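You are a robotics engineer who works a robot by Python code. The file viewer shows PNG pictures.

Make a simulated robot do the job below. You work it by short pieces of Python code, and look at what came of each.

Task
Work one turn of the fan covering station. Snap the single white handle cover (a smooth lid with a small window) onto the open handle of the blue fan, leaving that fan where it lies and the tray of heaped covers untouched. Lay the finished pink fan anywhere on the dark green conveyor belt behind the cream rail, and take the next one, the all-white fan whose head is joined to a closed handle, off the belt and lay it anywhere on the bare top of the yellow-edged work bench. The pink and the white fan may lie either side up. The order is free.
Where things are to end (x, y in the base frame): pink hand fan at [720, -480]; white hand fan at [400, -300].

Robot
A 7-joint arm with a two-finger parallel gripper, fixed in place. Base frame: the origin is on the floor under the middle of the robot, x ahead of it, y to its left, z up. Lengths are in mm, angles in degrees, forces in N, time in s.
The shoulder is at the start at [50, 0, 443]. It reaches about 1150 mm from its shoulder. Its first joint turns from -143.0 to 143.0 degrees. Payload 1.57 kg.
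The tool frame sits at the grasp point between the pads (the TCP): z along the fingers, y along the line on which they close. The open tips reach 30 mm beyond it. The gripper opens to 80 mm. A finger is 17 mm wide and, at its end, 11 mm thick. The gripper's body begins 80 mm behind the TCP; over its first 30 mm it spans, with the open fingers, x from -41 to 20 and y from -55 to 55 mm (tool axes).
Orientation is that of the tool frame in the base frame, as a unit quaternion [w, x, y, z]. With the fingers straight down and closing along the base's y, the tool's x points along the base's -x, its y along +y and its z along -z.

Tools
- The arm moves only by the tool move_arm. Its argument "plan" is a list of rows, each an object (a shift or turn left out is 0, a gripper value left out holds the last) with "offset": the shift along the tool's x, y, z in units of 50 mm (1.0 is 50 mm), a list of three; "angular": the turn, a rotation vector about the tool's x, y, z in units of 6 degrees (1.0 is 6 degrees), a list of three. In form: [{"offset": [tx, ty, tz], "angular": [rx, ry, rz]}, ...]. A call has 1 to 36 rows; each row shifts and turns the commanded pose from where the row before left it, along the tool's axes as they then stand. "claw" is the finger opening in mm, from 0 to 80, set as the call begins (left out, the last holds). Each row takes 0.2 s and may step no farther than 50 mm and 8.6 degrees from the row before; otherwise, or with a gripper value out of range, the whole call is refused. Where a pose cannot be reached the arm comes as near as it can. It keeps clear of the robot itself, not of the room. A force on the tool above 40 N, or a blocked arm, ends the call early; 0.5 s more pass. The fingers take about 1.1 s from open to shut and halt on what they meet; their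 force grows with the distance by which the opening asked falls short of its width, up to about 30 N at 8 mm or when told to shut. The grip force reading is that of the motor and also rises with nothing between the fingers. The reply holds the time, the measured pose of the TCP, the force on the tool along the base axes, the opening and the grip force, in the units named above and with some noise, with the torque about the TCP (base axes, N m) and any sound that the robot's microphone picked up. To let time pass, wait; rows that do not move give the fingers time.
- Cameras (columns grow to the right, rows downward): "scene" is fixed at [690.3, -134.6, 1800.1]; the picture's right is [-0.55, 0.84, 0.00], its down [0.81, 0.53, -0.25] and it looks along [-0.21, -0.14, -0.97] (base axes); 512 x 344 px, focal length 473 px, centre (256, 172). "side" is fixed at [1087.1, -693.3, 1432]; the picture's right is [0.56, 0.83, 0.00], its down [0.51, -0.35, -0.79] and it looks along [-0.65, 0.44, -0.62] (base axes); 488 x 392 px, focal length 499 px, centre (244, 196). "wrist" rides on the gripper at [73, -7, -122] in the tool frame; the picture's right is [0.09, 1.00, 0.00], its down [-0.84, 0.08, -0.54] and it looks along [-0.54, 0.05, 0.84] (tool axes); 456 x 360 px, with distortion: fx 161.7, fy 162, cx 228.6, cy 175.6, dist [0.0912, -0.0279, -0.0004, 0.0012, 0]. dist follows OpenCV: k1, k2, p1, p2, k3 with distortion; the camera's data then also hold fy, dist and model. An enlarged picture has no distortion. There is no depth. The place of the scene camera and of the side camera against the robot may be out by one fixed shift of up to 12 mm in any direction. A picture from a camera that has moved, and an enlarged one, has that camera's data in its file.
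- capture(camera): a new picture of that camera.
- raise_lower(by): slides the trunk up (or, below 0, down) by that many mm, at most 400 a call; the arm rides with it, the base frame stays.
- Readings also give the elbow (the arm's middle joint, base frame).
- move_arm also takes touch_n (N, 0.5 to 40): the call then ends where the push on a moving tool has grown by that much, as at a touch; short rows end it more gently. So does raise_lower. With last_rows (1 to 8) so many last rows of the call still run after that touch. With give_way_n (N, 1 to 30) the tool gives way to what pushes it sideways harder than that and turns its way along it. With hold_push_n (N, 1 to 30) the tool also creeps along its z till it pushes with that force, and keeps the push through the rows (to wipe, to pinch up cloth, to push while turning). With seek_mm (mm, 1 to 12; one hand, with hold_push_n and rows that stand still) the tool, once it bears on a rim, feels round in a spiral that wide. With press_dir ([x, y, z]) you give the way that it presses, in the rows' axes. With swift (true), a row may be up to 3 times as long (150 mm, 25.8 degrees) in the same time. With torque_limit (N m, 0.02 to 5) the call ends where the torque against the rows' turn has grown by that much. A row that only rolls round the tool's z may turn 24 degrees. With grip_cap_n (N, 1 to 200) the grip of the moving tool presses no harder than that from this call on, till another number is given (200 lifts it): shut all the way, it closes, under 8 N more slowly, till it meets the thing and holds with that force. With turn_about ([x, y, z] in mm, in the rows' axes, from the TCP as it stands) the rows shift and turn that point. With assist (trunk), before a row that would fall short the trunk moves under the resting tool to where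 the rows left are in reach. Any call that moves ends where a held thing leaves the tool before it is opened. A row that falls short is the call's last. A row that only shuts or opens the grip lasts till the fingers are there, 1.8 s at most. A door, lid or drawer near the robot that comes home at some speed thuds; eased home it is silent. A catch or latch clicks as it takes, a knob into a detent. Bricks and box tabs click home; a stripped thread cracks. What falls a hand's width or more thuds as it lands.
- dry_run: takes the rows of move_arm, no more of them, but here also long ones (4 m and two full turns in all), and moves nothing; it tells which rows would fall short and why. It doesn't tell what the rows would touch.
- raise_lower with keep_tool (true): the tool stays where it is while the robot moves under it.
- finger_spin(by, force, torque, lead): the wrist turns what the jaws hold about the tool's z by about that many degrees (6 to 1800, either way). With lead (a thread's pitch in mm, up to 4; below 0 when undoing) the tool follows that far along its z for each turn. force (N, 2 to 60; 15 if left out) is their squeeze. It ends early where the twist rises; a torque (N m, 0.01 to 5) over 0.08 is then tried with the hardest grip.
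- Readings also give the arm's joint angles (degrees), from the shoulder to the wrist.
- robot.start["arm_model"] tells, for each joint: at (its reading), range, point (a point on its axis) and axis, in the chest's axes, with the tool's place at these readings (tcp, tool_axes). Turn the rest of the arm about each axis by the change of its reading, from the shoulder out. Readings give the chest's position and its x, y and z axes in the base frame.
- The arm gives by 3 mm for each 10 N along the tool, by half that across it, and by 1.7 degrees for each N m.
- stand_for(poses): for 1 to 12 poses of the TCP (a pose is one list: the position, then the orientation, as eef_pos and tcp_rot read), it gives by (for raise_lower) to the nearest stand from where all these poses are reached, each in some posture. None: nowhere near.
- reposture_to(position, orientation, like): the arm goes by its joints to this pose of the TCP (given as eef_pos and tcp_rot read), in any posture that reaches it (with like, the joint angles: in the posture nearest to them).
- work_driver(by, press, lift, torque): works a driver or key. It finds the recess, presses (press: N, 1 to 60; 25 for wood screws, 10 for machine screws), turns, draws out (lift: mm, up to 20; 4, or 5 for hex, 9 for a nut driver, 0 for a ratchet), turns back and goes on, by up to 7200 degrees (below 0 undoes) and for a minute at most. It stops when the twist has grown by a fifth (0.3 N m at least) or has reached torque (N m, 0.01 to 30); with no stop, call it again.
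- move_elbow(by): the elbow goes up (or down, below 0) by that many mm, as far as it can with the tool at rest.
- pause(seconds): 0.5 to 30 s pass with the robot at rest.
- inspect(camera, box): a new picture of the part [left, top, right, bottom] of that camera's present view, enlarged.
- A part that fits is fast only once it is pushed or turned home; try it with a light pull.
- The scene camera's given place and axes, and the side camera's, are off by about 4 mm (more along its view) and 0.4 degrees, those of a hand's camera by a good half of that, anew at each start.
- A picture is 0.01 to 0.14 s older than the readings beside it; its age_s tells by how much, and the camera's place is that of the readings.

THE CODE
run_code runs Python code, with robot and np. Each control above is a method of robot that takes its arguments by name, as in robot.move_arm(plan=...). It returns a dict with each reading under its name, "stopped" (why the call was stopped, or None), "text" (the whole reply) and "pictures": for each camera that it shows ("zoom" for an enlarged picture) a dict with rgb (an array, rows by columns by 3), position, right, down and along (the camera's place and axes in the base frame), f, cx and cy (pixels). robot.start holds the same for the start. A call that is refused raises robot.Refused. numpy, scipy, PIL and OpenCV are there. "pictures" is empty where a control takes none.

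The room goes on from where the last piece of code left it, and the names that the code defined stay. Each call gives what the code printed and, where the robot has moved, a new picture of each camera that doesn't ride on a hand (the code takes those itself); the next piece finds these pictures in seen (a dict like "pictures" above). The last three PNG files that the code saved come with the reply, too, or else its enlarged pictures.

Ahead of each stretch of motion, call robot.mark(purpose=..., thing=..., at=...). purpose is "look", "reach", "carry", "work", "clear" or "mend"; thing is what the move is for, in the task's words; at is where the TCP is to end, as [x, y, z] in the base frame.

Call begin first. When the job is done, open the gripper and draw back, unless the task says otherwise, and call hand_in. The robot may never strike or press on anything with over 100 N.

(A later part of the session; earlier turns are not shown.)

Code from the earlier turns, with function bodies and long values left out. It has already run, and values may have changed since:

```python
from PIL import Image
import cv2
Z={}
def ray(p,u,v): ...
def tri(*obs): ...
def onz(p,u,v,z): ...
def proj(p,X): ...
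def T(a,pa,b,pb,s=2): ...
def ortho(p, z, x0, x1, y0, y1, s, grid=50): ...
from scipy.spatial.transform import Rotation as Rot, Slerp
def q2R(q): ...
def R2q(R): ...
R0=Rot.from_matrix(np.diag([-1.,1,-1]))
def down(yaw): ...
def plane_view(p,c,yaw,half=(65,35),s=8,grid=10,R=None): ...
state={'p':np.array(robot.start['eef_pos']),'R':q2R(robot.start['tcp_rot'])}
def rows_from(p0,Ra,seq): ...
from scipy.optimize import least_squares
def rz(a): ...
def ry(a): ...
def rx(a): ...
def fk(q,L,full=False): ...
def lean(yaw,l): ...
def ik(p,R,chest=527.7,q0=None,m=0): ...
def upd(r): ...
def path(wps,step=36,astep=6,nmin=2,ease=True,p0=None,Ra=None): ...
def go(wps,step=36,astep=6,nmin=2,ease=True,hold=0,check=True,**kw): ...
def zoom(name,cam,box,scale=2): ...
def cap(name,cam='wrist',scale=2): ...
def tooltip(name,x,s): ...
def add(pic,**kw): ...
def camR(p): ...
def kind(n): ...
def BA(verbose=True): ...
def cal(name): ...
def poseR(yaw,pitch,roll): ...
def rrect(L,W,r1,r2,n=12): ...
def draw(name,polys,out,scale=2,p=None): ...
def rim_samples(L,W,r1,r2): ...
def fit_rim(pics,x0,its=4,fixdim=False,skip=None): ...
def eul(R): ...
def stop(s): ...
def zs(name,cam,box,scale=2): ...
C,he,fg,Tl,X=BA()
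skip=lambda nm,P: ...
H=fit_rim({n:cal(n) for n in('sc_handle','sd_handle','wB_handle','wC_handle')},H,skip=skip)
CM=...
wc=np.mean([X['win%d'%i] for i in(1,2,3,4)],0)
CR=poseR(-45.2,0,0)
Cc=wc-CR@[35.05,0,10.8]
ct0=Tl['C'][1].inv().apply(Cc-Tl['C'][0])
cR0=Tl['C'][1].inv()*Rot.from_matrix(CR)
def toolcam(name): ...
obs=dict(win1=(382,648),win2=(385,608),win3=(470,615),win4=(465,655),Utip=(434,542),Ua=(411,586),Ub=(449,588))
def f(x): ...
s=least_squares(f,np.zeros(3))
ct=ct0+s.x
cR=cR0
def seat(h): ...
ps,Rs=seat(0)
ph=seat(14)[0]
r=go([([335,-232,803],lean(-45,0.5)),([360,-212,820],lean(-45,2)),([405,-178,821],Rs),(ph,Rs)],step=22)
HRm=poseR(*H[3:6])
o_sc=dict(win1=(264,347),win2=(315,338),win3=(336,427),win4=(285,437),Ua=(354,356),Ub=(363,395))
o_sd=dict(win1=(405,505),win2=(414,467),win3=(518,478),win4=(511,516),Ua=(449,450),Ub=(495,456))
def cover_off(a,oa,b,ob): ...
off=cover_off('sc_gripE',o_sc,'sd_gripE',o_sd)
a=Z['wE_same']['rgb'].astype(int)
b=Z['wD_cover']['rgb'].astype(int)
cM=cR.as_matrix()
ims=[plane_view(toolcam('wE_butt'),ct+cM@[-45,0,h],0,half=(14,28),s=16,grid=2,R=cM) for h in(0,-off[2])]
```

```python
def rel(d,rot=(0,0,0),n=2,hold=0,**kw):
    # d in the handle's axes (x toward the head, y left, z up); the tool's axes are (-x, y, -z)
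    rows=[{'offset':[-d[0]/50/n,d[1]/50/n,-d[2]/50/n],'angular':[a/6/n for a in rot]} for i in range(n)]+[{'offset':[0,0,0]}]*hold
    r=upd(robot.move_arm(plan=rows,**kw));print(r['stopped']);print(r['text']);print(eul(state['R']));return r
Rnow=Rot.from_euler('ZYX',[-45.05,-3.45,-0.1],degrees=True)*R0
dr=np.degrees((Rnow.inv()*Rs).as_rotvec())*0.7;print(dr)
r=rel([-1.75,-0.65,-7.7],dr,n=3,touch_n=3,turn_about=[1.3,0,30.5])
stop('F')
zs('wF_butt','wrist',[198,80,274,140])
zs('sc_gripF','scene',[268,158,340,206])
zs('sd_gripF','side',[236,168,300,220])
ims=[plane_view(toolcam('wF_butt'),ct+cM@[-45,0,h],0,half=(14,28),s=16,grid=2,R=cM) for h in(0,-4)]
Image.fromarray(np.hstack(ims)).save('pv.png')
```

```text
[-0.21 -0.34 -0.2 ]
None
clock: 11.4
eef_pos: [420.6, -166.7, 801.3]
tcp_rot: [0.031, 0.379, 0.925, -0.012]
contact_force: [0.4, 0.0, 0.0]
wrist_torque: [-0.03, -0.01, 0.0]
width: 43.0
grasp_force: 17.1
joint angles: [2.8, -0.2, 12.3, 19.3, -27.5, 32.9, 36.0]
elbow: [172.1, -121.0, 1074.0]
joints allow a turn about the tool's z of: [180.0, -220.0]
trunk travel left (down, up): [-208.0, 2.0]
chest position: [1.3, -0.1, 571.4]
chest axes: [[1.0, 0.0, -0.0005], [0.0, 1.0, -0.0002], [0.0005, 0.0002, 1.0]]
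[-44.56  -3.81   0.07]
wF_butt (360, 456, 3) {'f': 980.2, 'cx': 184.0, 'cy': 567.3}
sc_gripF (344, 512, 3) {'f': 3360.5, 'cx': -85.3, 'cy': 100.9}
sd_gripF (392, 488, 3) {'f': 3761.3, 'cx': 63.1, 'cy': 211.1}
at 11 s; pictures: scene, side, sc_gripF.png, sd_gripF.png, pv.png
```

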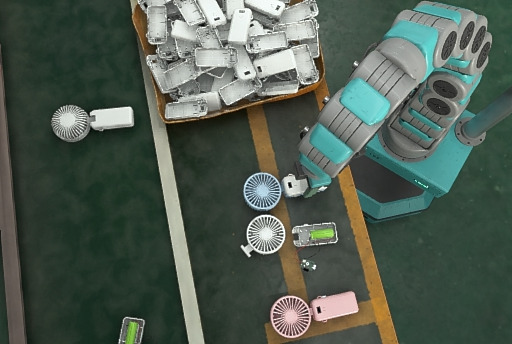

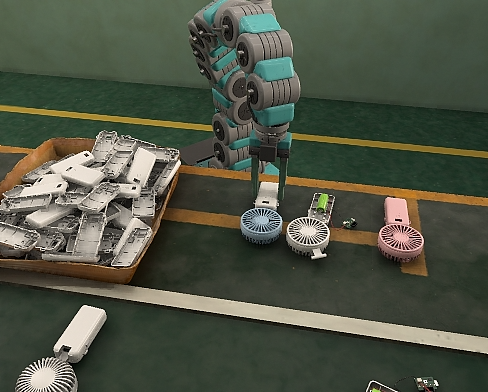

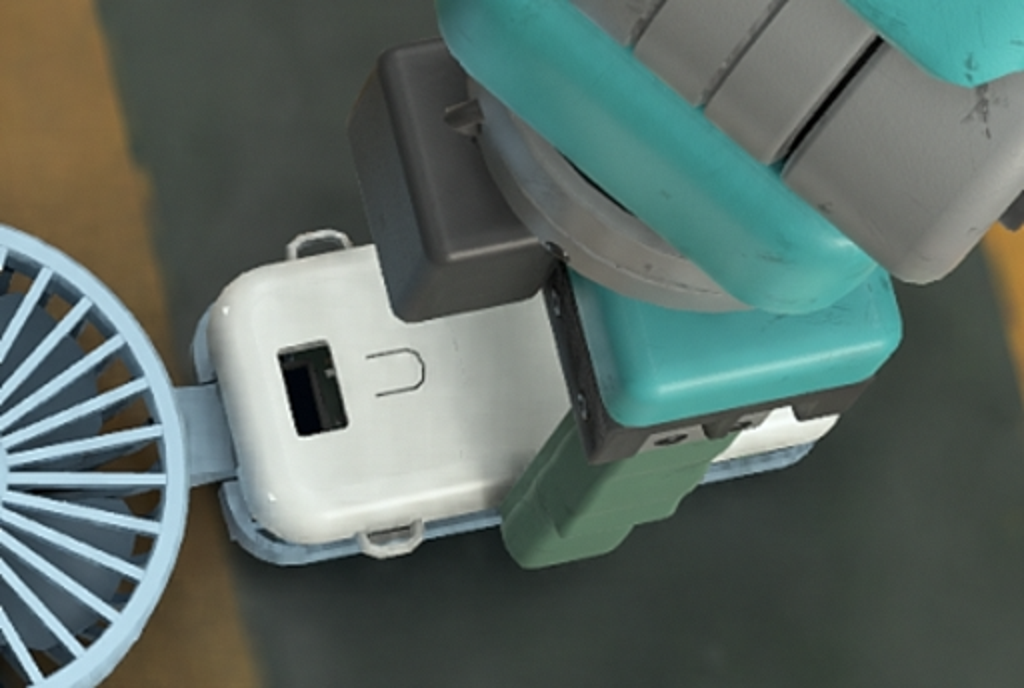

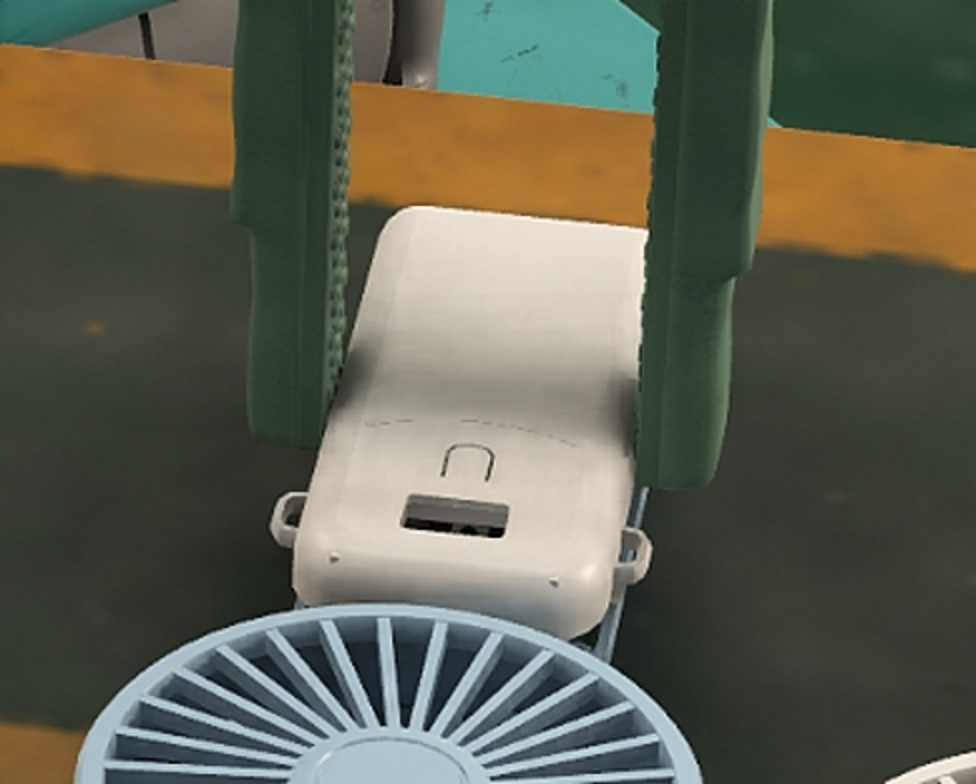

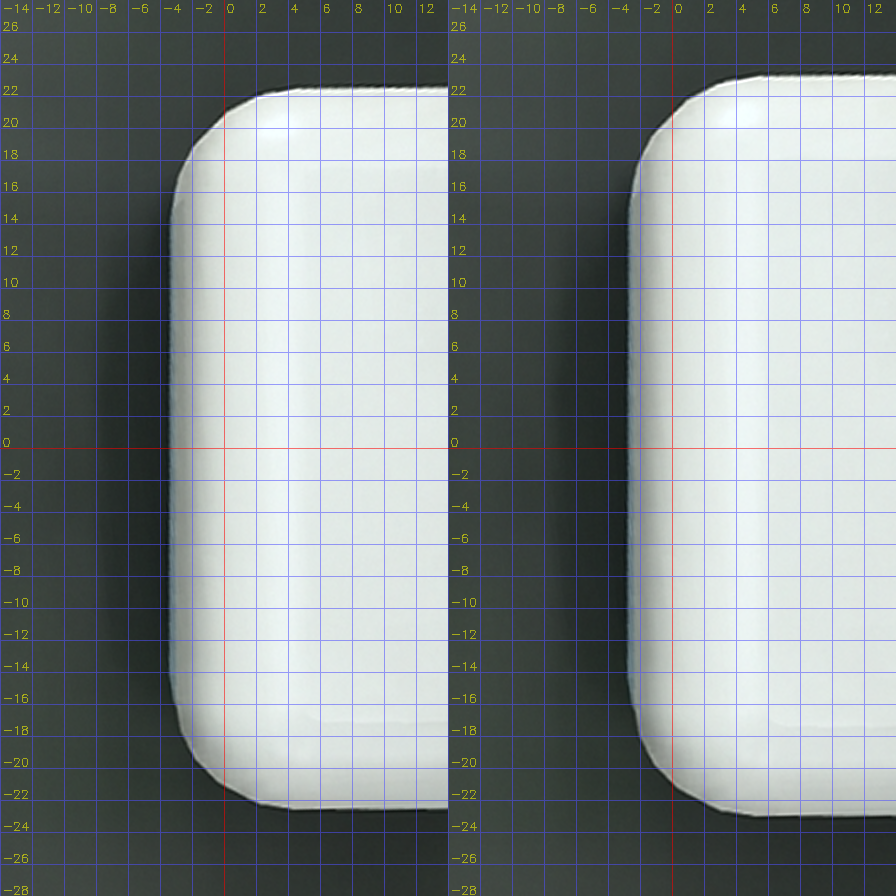

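```python
def track(a,b,c,hw=(34,34)):
    A=cv2.cvtColor(Z[a]['rgb'],cv2.COLOR_RGB2GRAY).astype(np.float32);B=cv2.cvtColor(Z[b]['rgb'],cv2.COLOR_RGB2GRAY).astype(np.float32)
    A=np.clip(A,110,255);B=np.clip(B,110,255)
    A=cv2.resize(A,None,fx=4,fy=4,interpolation=cv2.INTER_CUBIC);B=cv2.resize(B,None,fx=4,fy=4,interpolation=cv2.INTER_CUBIC)
    u,v=int(c[0]*2),int(c[1]*2);t=A[v-hw[1]*4:v+hw[1]*4,u-hw[0]*4:u+hw[0]*4]
    m=cv2.matchTemplate(B,t,cv2.TM_CCOEFF_NORMED);_,mx,_,loc=cv2.minMaxLoc(m)
    return np.array([loc[0]+hw[0]*4-u,loc[1]+hw[1]*4-v])/2,mx
def meas(s):
    d1,m1=track('sc_gripE','sc_grip'+s,(335,388),(42,28));d2,m2=track('sd_gripE','sd_grip'+s,(462,468),(34,29));print(d1,m1,d2,m2)
    E=[]
    for k in o_sc:
        P,e=tri((cal('sc_grip'+s),*((o_sc[k]+d1)/2)),(cal('sd_grip'+s),*((o_sd[k]+d2)/2)));E.append((P-H[:3])@HRm-CM[k])
    print('offset',np.mean(E,0));return np.mean(E,0)
off=meas('F')
```

```text
[12.5  0. ] 0.9891794919967651 [-6.5 25. ] 0.9806962013244629
offset [-1.25 -0.48  5.08]
at 11 s; pictures: none, as the robot has not moved
```

```python
rows=[{'offset':[-1.1/50,0.4/50,1.5/50]},{'offset':[0,0,1.2/50]},{'offset':[0,0,1.0/50]}]
r=upd(robot.move_arm(plan=rows,touch_n=3));print(r['stopped'],r['text'],eul(state['R']))
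def look(s):
    stop(s)
    zs('w%s_butt'%s,'wrist',[198,80,274,140])
    zs('sc_grip'+s,'scene',[268,158,340,206])
    zs('sd_grip'+s,'side',[236,168,300,220])
    return meas(s)
off=look('G')
```

```text
None clock: 12.2
eef_pos: [421.9, -168.6, 797.9]
tcp_rot: [0.033, 0.379, 0.925, -0.011]
contact_force: [0.1, 0.0, -1.0]
wrist_torque: [-0.02, 0.0, 0.02]
width: 43.0
grasp_force: 17.2
joint angles: [3.0, -0.1, 12.4, 19.5, -27.6, 32.6, 36.1]
elbow: [173.2, -119.5, 1072.1]
joints allow a turn about the tool's z of: [180.0, -220.0]
trunk travel left (down, up): [-208.0, 2.0]
chest position: [1.3, -0.1, 571.4]
chest axes: [[1.0, 0.0, -0.0006], [0.0, 1.0, -0.0001], [0.0006, 0.0001, 1.0]] [-44.57  -3.98   0.27]
wG_butt (360, 456, 3) {'f': 980.2, 'cx': 184.0, 'cy': 567.3}
sc_gripG (344, 512, 3) {'f': 3360.5, 'cx': -85.3, 'cy': 100.9}
sd_gripG (392, 488, 3) {'f': 3761.3, 'cx': 63.1, 'cy': 211.1}
[1.  8.5] 0.9860497713088989 [-7.  52.5] 0.981282651424408
offset [ 0.12 -0.25  1.42]
at 12 s; pictures: scene, side, wG_butt.png, sc_gripG.png, sd_gripG.png
```

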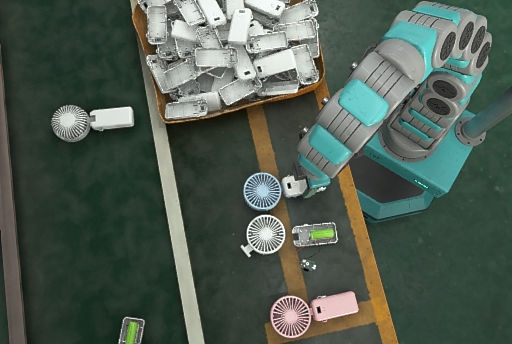

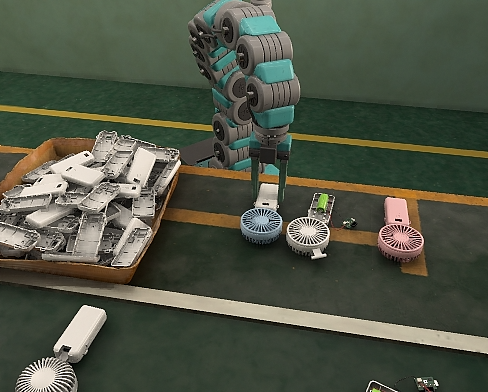

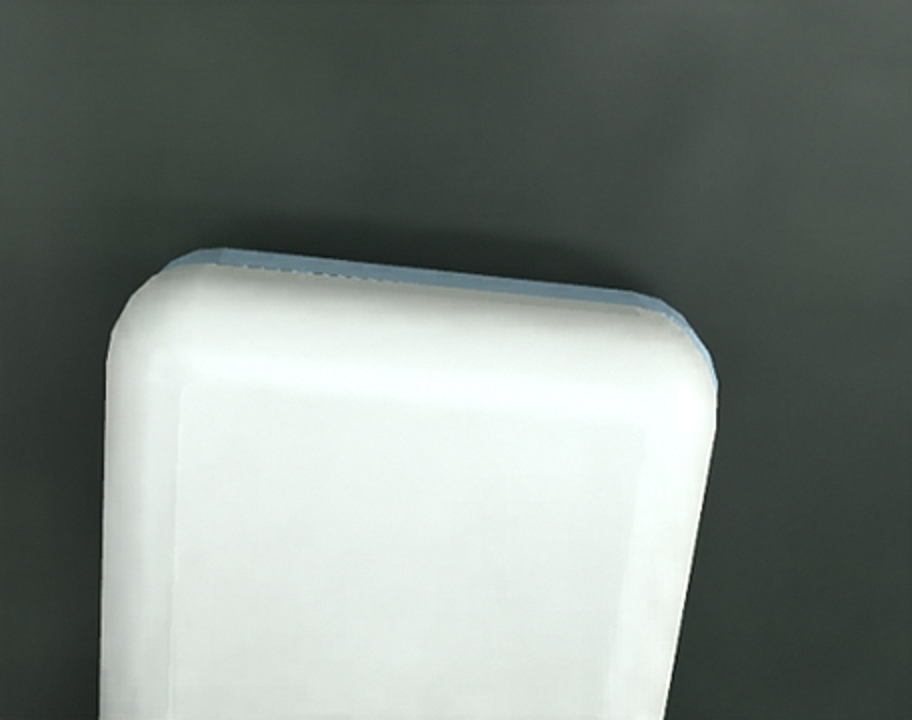

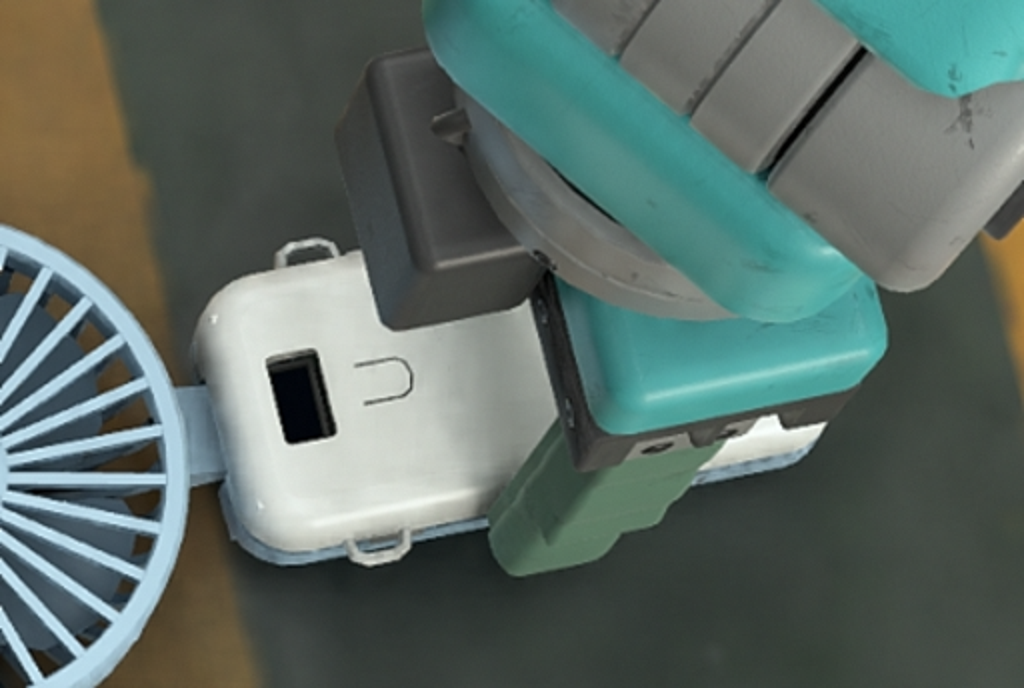

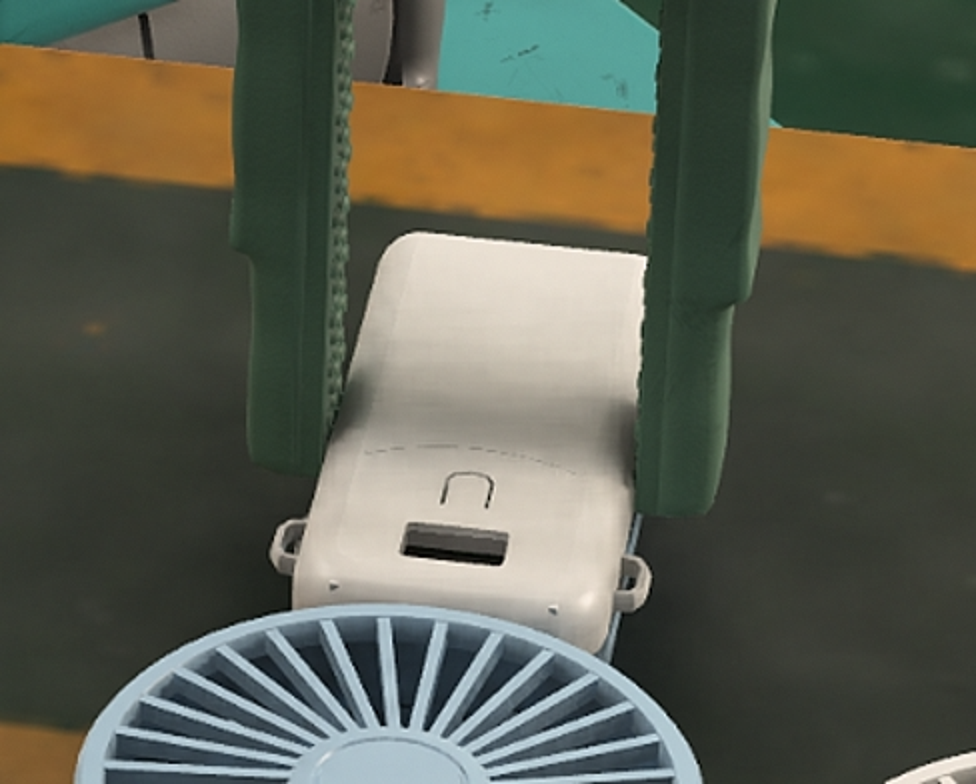

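```python
robot.mark(purpose='work',thing='white handle cover',at=ps.tolist())
rows=[{'offset':[0,0.35/50,0.8/50],'angular':[0,0,0.2/6]}]+[{'offset':[0,0,1.0/50]}]*8
r=upd(robot.move_arm(plan=rows,touch_n=22,grip_cap_n=30));print(r['stopped'],r['text'],eul(state['R']))
off=look('H')
```

```text
None clock: 14.3
eef_pos: [422.0, -168.1, 796.6]
tcp_rot: [0.037, 0.38, 0.924, -0.012]
contact_force: [-0.5, -0.1, 19.2]
wrist_torque: [-0.08, 0.03, 0.0]
width: 42.7
grasp_force: 29.2
joint angles: [3.2, -0.1, 12.4, 19.7, -27.6, 32.4, 36.3]
elbow: [172.1, -116.8, 1069.2]
joints allow a turn about the tool's z of: [180.0, -220.0]
trunk travel left (down, up): [-208.0, 2.0]
chest position: [-0.9, 1.1, 572.5]
chest axes: [[1.0, 0.0, 0.0008], [0.0, 1.0, -0.0007], [-0.0008, 0.0007, 1.0]]
heard: snap [-44.72  -4.45   0.34]
wH_butt (360, 456, 3) {'f': 980.2, 'cx': 184.0, 'cy': 567.3}
sc_gripH (344, 512, 3) {'f': 3360.5, 'cx': -85.3, 'cy': 100.9}
sd_gripH (392, 488, 3) {'f': 3761.3, 'cx': 63.1, 'cy': 211.1}
[ 2.  14.5] 0.9844629168510437 [-3.  62.5] 0.9840089082717896
offset [-0.16  0.34 -0.39]
at 14 s; pictures: scene, side, wH_butt.png, sc_gripH.png, sd_gripH.png
```

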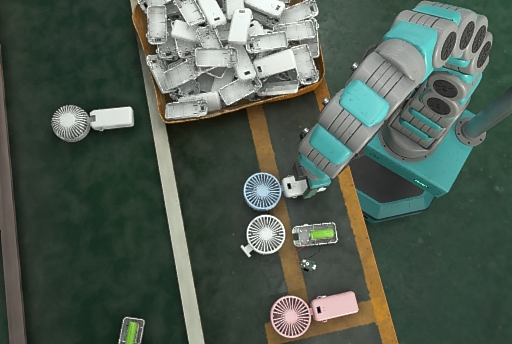

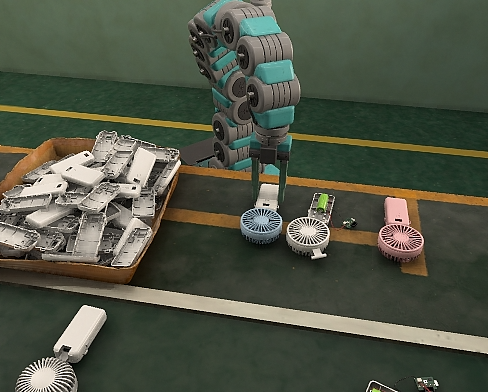

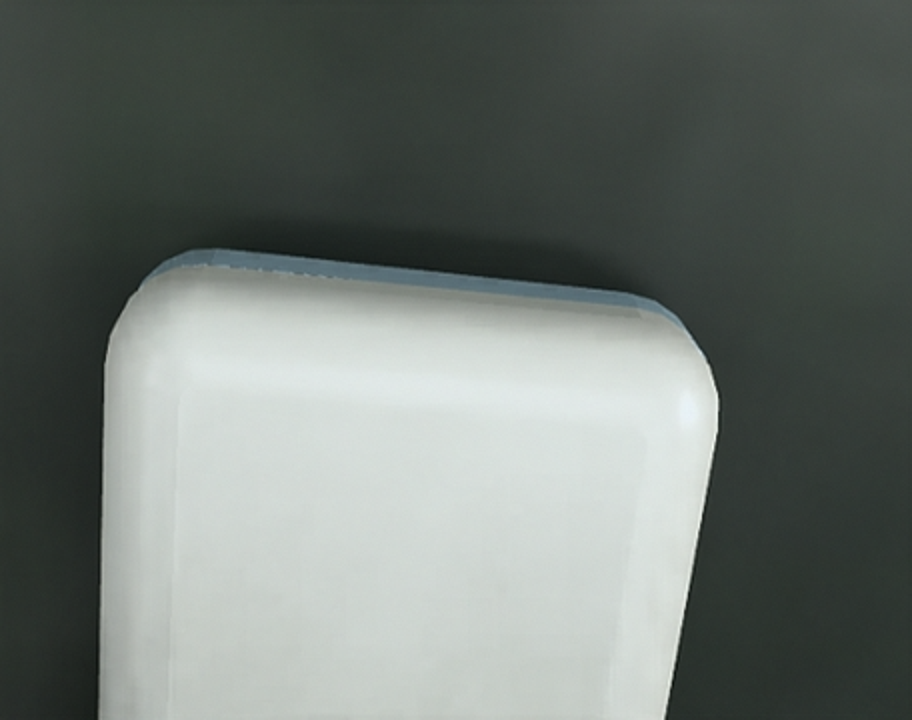

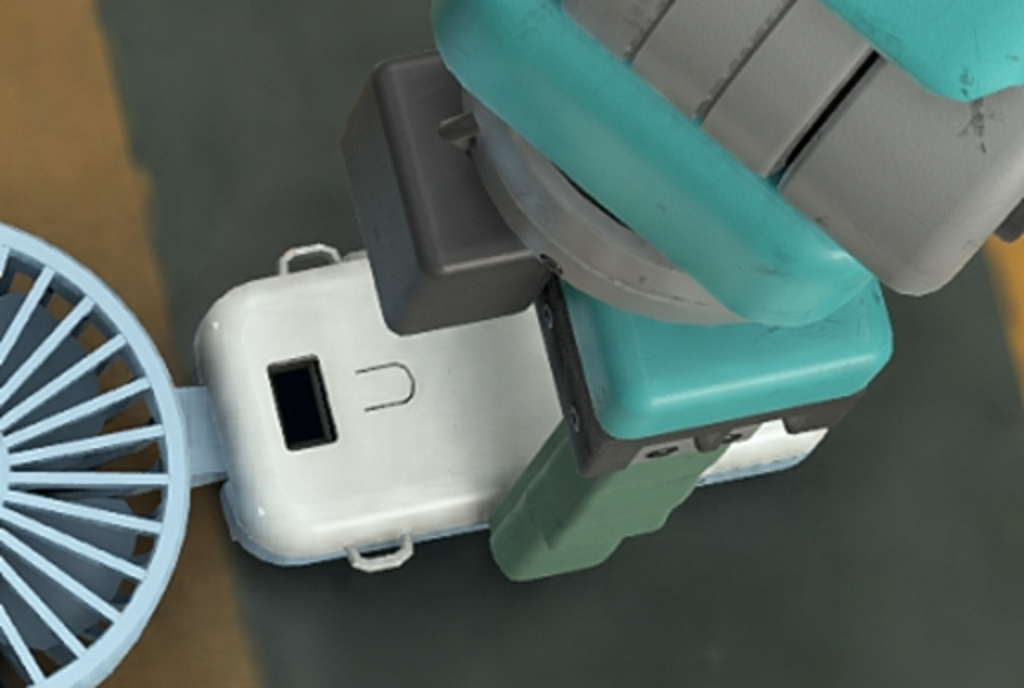

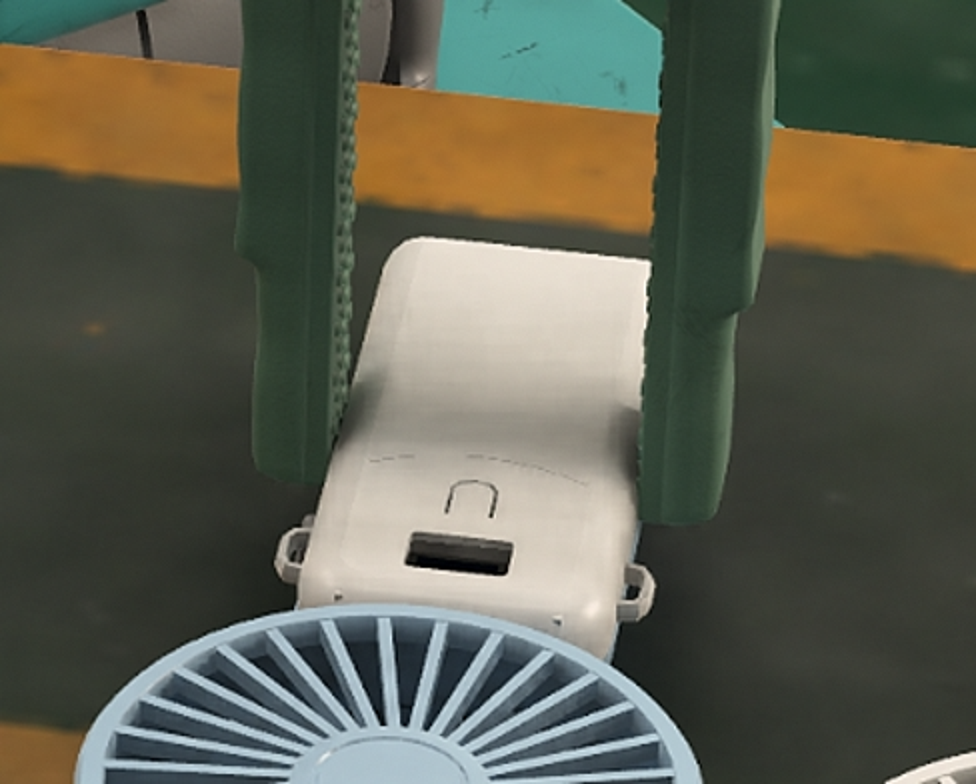

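```python
robot.mark(purpose='work',thing='white handle cover',at=(ps+[0,0,3]).tolist())
r=rel([0,0,9.8],n=3,hold=3)
off=look('I')
```

```text
None
clock: 15.5
eef_pos: [420.8, -167.8, 797.2]
tcp_rot: [0.032, 0.38, 0.925, -0.012]
contact_force: [-0.4, -0.2, -0.9]
mean force: [-0.25, -0.15, -0.68]
wrist_torque: [0.02, 0.01, 0.02]
width: 42.7
grasp_force: 29.2
joint angles: [3.1, -0.1, 12.3, 19.5, -27.4, 32.7, 36.1]
elbow: [175.5, -120.9, 1071.0]
joints allow a turn about the tool's z of: [180.0, -220.0]
trunk travel left (down, up): [-208.0, 2.0]
chest position: [0.2, 0.8, 570.3]
chest axes: [[1.0, 0.0, -0.0006], [0.0, 1.0, -0.0002], [0.0006, 0.0002, 1.0]]
[-44.67  -3.91   0.12]
wI_butt (360, 456, 3) {'f': 980.2, 'cx': 184.0, 'cy': 567.3}
sc_gripI (344, 512, 3) {'f': 3360.5, 'cx': -85.3, 'cy': 100.9}
sd_gripI (392, 488, 3) {'f': 3761.3, 'cx': 63.1, 'cy': 211.1}
[ 6.5 11. ] 0.9853319525718689 [-3. 51.] 0.9838078022003174
offset [-0.68  0.23  1.17]
at 16 s; pictures: scene, side, wI_butt.png, sc_gripI.png, sd_gripI.png
```

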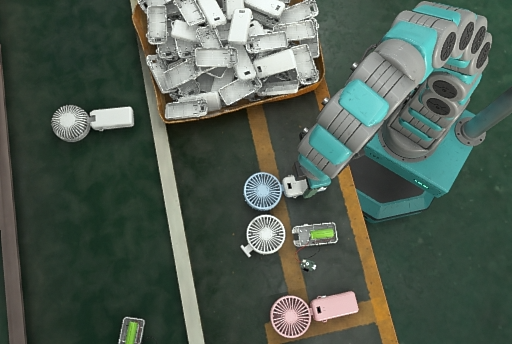

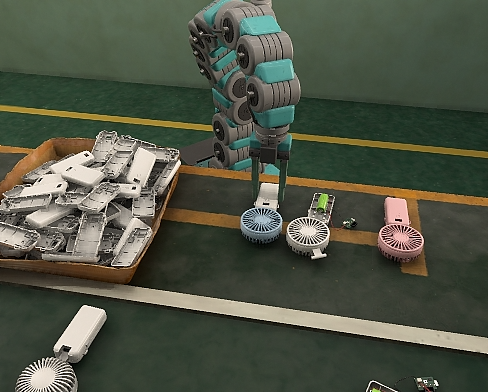

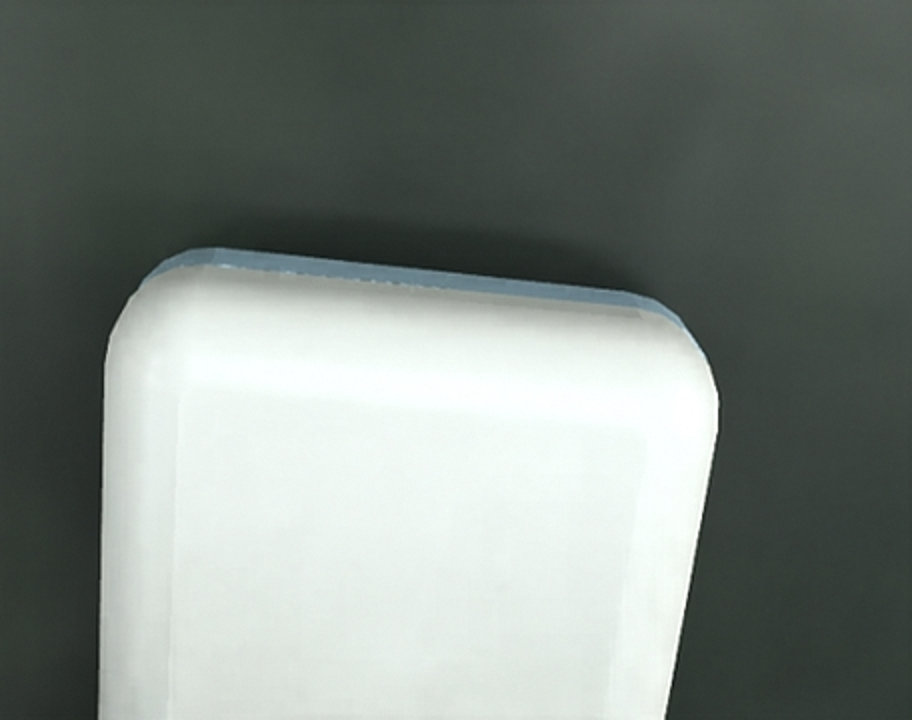

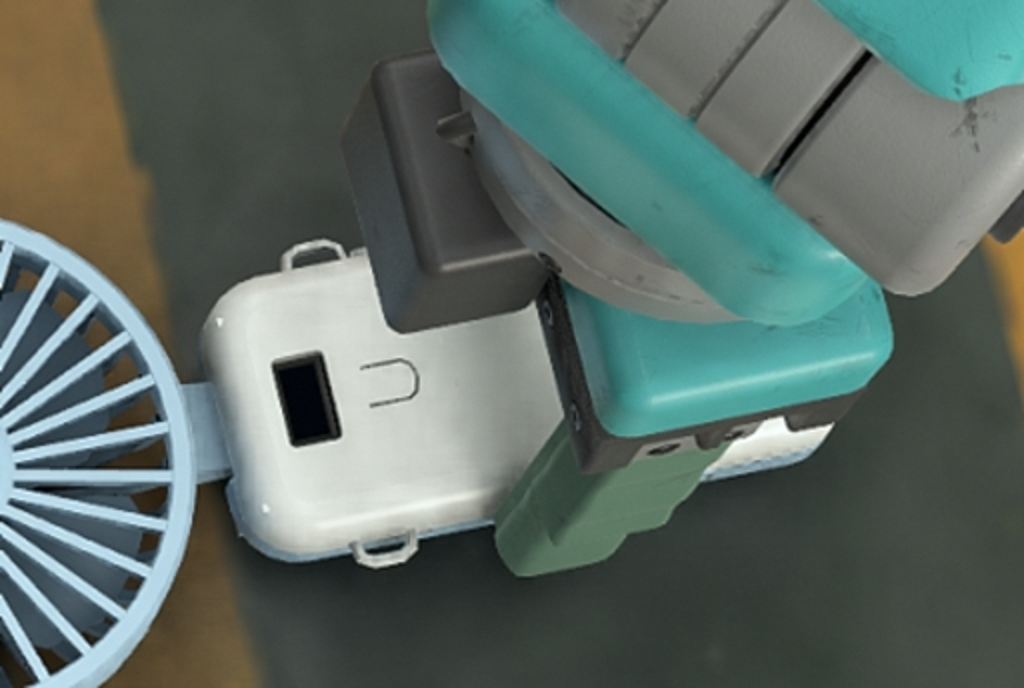

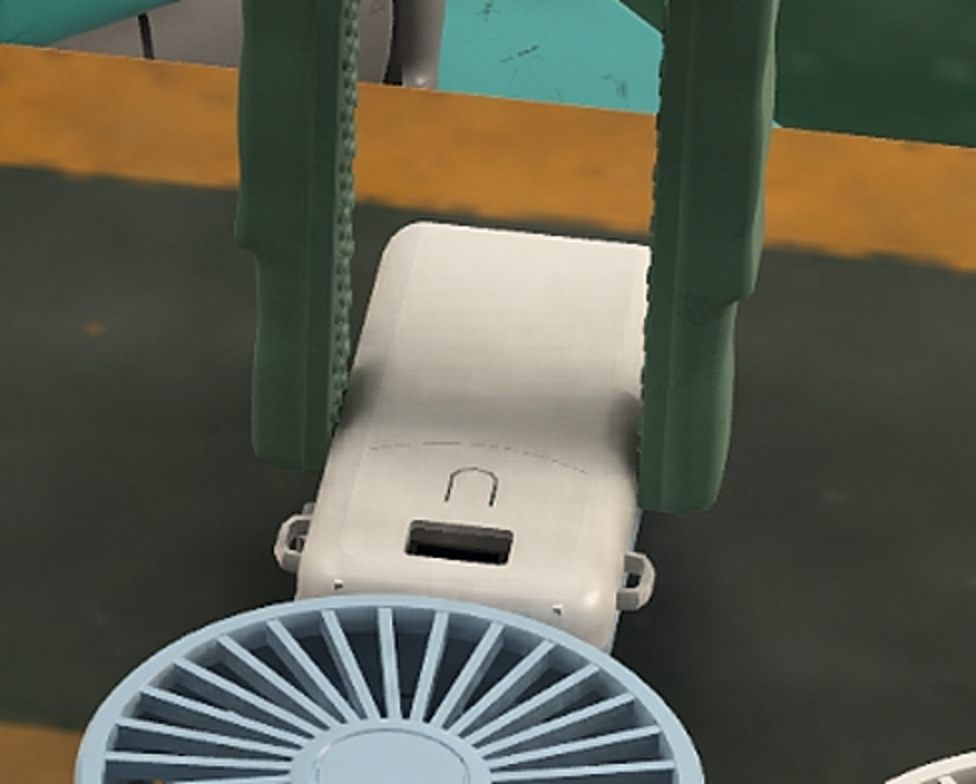

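```python
def TC(a,pa,b,pb): return tri((cal(a),pa[0]/2,pa[1]/2),(cal(b),pb[0]/2,pb[1]/2))
PK={}
for n,pa,pb in [('win1',(556,307),(410,320)),('win2',(594,299),(412,294)),('win3',(611,371),(486,303)),('win4',(573,380),(489,329)),('hub',(297,406),(476,485))]:
    PK[n],e=TC('sc_pink',pa,'sd_pink',pb);print(n,PK[n],np.round(e,2))
wc=np.mean([PK['win%d'%i] for i in(1,2,3,4)],0);d=PK['hub']-wc;yp=np.degrees(np.arctan2(d[1],d[0]));print(yp,np.linalg.norm(d[:2]))
PR=poseR(yp,3.7,0);Pc=wc-PR@[35.05,0,10.8];print('pink handle centre',Pc)
wn=(X['wn1']+X['wn2'])/2;d=X['whub']-wn;yw=np.degrees(np.arctan2(d[1],d[0]));print(wn,X['whub'],yw)
a=plane_view(cal('sc_pink'),Pc+PR@[40,0,0],0,half=(100,48),s=5,R=PR)
WR=poseR(yw,3.7,0);Wc=wn-WR@[36,0,12.6];print(Wc)
b=plane_view(cal('sc_white'),Wc+WR@[40,0,0],0,half=(100,48),s=5,R=WR)
Image.fromarray(np.vstack([a,b])).save('pv.png')
for l in(28,32,35):
  for nm,p,y in[('pink',Pc[:2]-14*PR[:2,0],yp),('belt',[673,-446],-36),('white',Wc[:2]-14*WR[:2,0],yw),('bench',[358,-258],-47)]:
    print(l,nm,[ (z,np.round(ik([*p,z],lean(y,l),571.4)[0]).tolist(),round(ik([*p,z],lean(y,l),571.4)[1],1)) for z in(783,835)])
```

```text
win1 [636.22 -10.04 777.8 ] [0.23 0.23]
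win2 [630.97  -4.19 778.04] [0.09 0.09]
win3 [641.08   5.85 777.98] [0.01 0.01]
win4 [646.75   0.27 778.03] [0. 0.]
hub [681.29 -44.79 786.51] [0.07 0.07]
-45.152581030433275 60.312611222428245
pink handle centre [614.58  22.28 764.92]
[ 553.81 -651.87  777.98] [ 592.72 -699.14  784.79] -50.541419031508674
[ 531.5  -624.76  763.08]
28 pink [(783, [6.0, 5.0, -15.0, 17.0, 7.0, 26.0, 51.0], np.float64(0.0)), (835, [6.0, 5.0, -12.0, 14.0, 2.0, 29.0, 51.0], np.float64(0.0))]
28 belt [(783, [36.0, 17.0, -0.0, 2.0, -0.0, 30.0, 0.0], np.float64(0.0)), (835, [36.0, 21.0, -0.0, -5.0, -0.0, 36.0, 0.0], np.float64(10.1))]
28 white [(783, [53.0, 19.0, 0.0, 0.0, 1.0, 32.0, -2.0], np.float64(0.0)), (835, [53.0, 21.0, 0.0, -5.0, 1.0, 36.0, -2.0], np.float64(15.4))]
28 bench [(783, [40.0, -5.0, -3.0, 28.0, 4.0, 18.0, 6.0], np.float64(0.0)), (835, [41.0, -5.0, -3.0, 25.0, 3.0, 22.0, 6.0], np.float64(0.0))]
32 pink [(783, [6.0, 4.0, -17.0, 18.0, 8.0, 24.0, 52.0], np.float64(0.0)), (835, [7.0, 5.0, -14.0, 15.0, 4.0, 28.0, 52.0], np.float64(0.0))]
32 belt [(783, [36.0, 15.0, -0.0, 6.0, -0.0, 26.0, 0.0], np.float64(0.0)), (835, [36.0, 18.0, -0.0, -1.0, -0.0, 32.0, 0.0], np.float64(0.0))]
32 white [(783, [52.0, 16.0, 0.0, 5.0, 1.0, 27.0, -2.0], np.float64(0.0)), (835, [53.0, 21.0, 0.0, -5.0, 1.0, 35.0, -2.0], np.float64(1.8))]
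32 bench [(783, [39.0, -6.0, -4.0, 30.0, 4.0, 16.0, 6.0], np.float64(0.0)), (835, [40.0, -6.0, -3.0, 27.0, 3.0, 20.0, 6.0], np.float64(0.0))]
35 pink [(783, [7.0, 3.0, -18.0, 18.0, 9.0, 23.0, 52.0], np.float64(0.0)), (835, [7.0, 4.0, -16.0, 16.0, 5.0, 27.0, 52.0], np.float64(0.0))]
35 belt [(783, [36.0, 14.0, -0.0, 8.0, -0.0, 23.0, 1.0], np.float64(0.0)), (835, [36.0, 16.0, -0.0, 3.0, -0.0, 28.0, 0.0], np.float64(0.0))]
35 white [(783, [52.0, 15.0, 0.0, 7.0, 1.0, 24.0, -3.0], np.float64(0.0)), (835, [53.0, 17.0, 0.0, 2.0, 1.0, 29.0, -2.0], np.float64(0.0))]
35 bench [(783, [38.0, -7.0, -4.0, 30.0, 4.0, 15.0, 6.0], np.float64(0.0)), (835, [40.0, -7.0, -4.0, 28.0, 4.0, 18.0, 6.0], np.float64(0.0))]
at 16 s; pictures: pv.png
```

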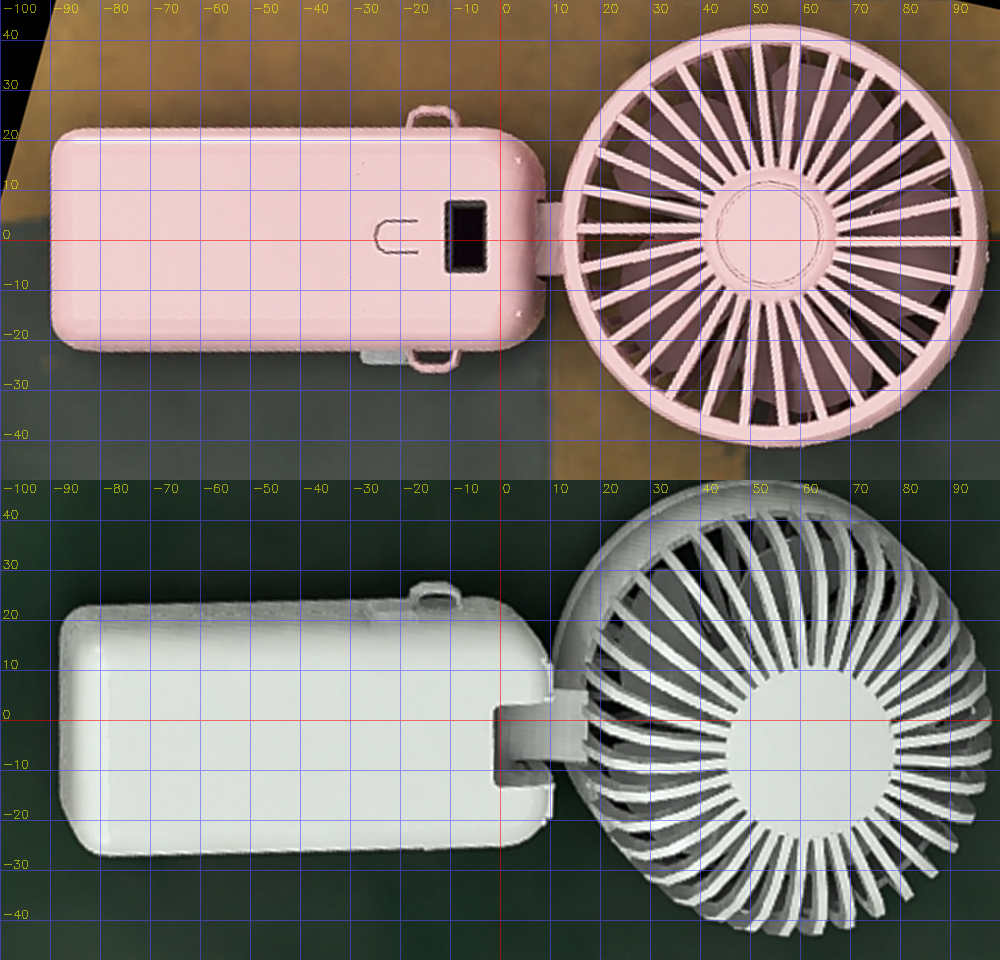

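```python
robot.mark(purpose='clear',thing='white handle cover',at=[421,-166,828])
r=rel([0,0,-2.8],n=1)
r=upd(robot.move_arm(plan=[{'offset':[0,0,0]}],claw=64));print(r['width'],r['contact_force'])
Lp=33;Rp=lean(yp,Lp);ex=np.array([np.cos(np.radians(yp)),np.sin(np.radians(yp)),0])
gp=np.r_[Pc[:2],783]-14.5*ex
robot.mark(purpose='reach',thing='pink hand fan',at=gp.tolist())
r=go([([421,-166,828],lean(-45,5)),([470,-110,848],lean(-45,15)),([572,22,842],lean(-45,30)),(gp-12*ex+[0,0,34],Rp)],step=32)
stop('J')
zs('wJ_pink','wrist',[140,70,320,212])
zs('sd_gripJ','side',[340,150,460,246])
zs('sc_blueJ','scene',[238,160,334,222])
```

```text
None
clock: 16.1
eef_pos: [423.2, -168.9, 796.3]
tcp_rot: [0.034, 0.378, 0.925, -0.011]
contact_force: [-0.2, 1.2, 1.3]
wrist_torque: [0.01, -0.1, 0.05]
width: 42.7
grasp_force: 30.0
joint angles: [3.2, -0.1, 12.4, 19.6, -27.5, 32.5, 36.0]
elbow: [169.6, -123.5, 1070.6]
joints allow a turn about the tool's z of: [180.0, -220.0]
trunk travel left (down, up): [-208.0, 2.0]
chest position: [0.1, 0.9, 570.4]
chest axes: [[1.0, 0.0001, -0.0004], [-0.0001, 1.0, -0.0004], [0.0004, 0.0004, 1.0]]
[-44.47  -4.08   0.31]
64.0 [0.2, 0.4, 0.1]
12 rows None
clock: 20.0
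eef_pos: [595.1, 42.9, 817.7]
tcp_rot: [0.26, 0.367, 0.887, -0.109]
contact_force: [-0.4, 0.1, 0.3]
wrist_torque: [0.02, 0.0, -0.01]
width: 64.0
grasp_force: 0.1
joint angles: [-9.4, 4.5, -7.1, 17.7, -14.3, 26.1, 60.6]
elbow: [264.0, 104.8, 1054.6]
joints allow a turn about the tool's z of: [120.0, -250.0]
trunk travel left (down, up): [-208.0, 2.0]
chest position: [0.4, 0.8, 572.4]
chest axes: [[1.0, 0.0, -0.0012], [0.0, 1.0, -0.0016], [0.0012, 0.0016, 1.0]]
wJ_pink (360, 456, 3) {'f': 420.8, 'cx': 224.9, 'cy': 265.5}
sd_gripJ (392, 488, 3) {'f': 2029.1, 'cx': -390.4, 'cy': 187.9}
sc_blueJ (344, 512, 3) {'f': 2520.4, 'cx': 96.0, 'cy': 70.7}
at 20 s; pictures: scene, side, wJ_pink.png, sd_gripJ.png, sc_blueJ.png
```

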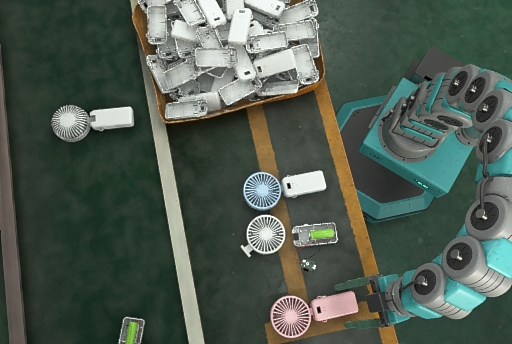

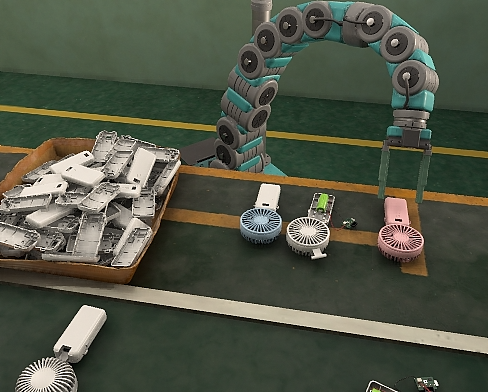

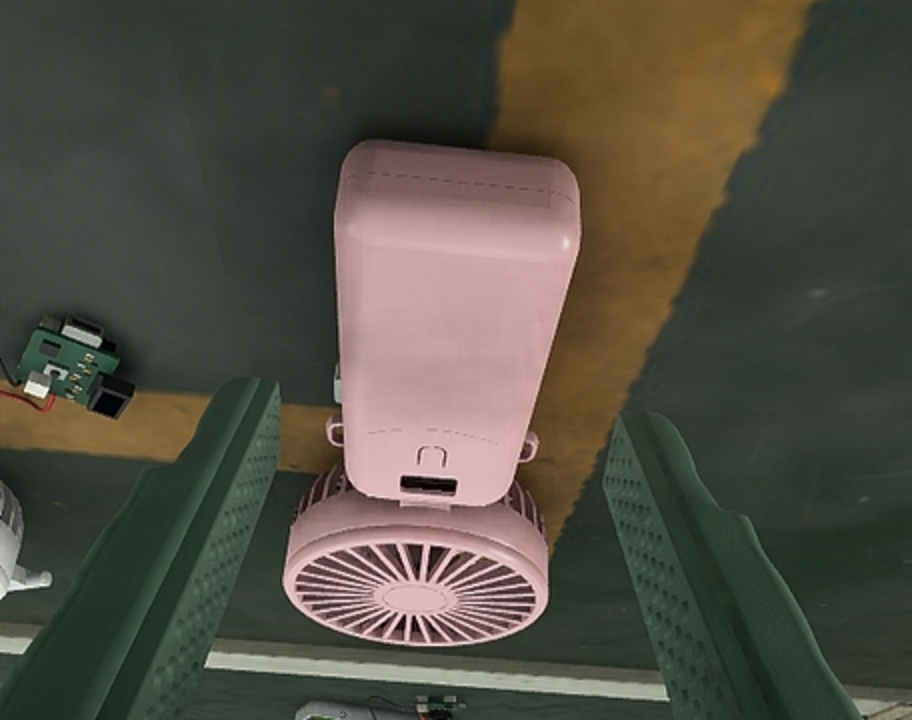

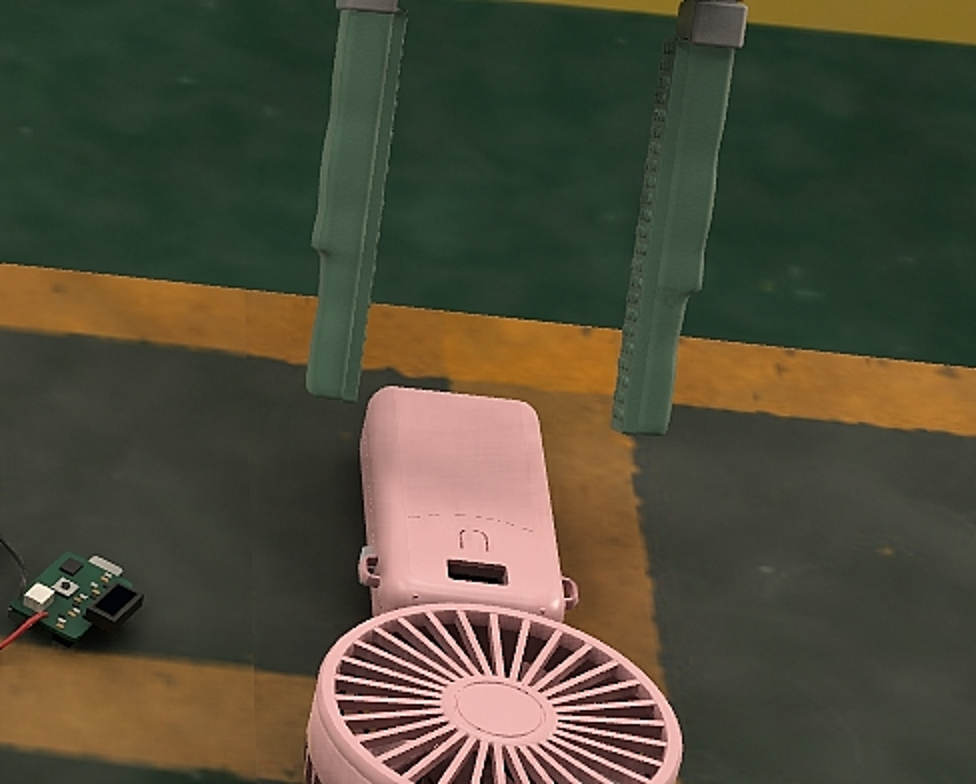

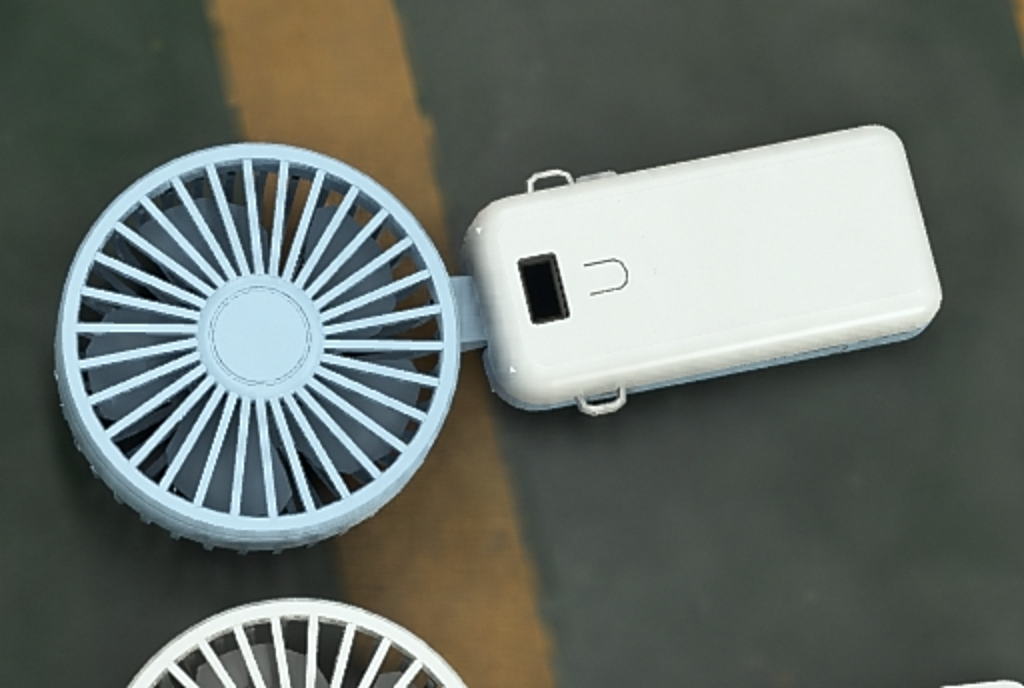

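```python
add('sc_pink',pw1=(556,307),pw2=(594,299),pw3=(611,371),pw4=(573,380),phub=(297,406),spot3=(936,127))
add('sd_pink',pw1=(410,320),pw2=(412,294),pw3=(486,303),pw4=(489,329),phub=(476,485))
add('wJ_pink',pw1=(400,491),pw2=(401,475),pw3=(458,480),pw4=(455,496),phub=(415,598),spot3=(331,94),fLp=(279,382),fRp=(619,412))
add('sd_gripJ',fLm=(356,401),fRm=(624,433))
C,he,fg,Tl,X=BA()
wc=np.mean([X['pw%d'%i] for i in(1,2,3,4)],0);d=X['phub']-wc;yp=np.degrees(np.arctan2(d[1],d[0]))
PR=poseR(yp,3.7,0);Pc=wc-PR@[35.05,0,10.8];print('pink',Pc,yp,X['spot3'],Tl['J'][0],eul(Tl['J'][1]))
```

```text
cost 56.45954468966538 shift [-0.68  2.69  0.  ] sc [-1.02  0.76 -2.03  0.14  0.28 -0.28] sd [ 0.89 -0.27  2.03  0.18 -0.02 -0.21] he [ 0.86  1.34  1.72 -0.02  0.17 -0.05] [  73.44   -6.18 -120.05] fg [-0.2   0.85 -0.22]
stop 0 [-0.39  0.07 -0.83 -0.01 -0.   -0.01]
stop A [-0.43  0.26 -0.33  0.05 -0.13  0.01]
stop B [ 0.9  -0.53  0.36  0.04  0.06 -0.04]
stop C [-0.31  0.54  1.31 -0.08 -0.12 -0.02]
stop D [-0.03 -0.15 -0.32  0.04 -0.07 -0.07]
stop E [-0.01 -0.1   0.6  -0.02  0.07 -0.05]
stop F [ 0.05 -0.23 -0.1   0.   -0.06 -0.01]
stop G [-0.07 -0.32 -0.11 -0.01  0.04  0.  ]
stop H [ 0.01 -0.09 -0.06  0.04  0.1   0.02]
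stop I [ 0.26 -0.23  0.14  0.03  0.04  0.02]
stop J [-0.04  0.6  -0.6   0.02  0.03  0.13]
  big ('sd_cover', 'Utip') [4.41 0.96]
  big ('sd_handle', 'bossR') [-2.17  0.26]
pink [614.51  21.93 765.67] -45.200809310585996 [560.3   41.92 749.21] [595.06  43.5  817.1 ] [-44.77 -32.7   -0.18]
at 20 s; pictures: none, as the robot has not moved
```

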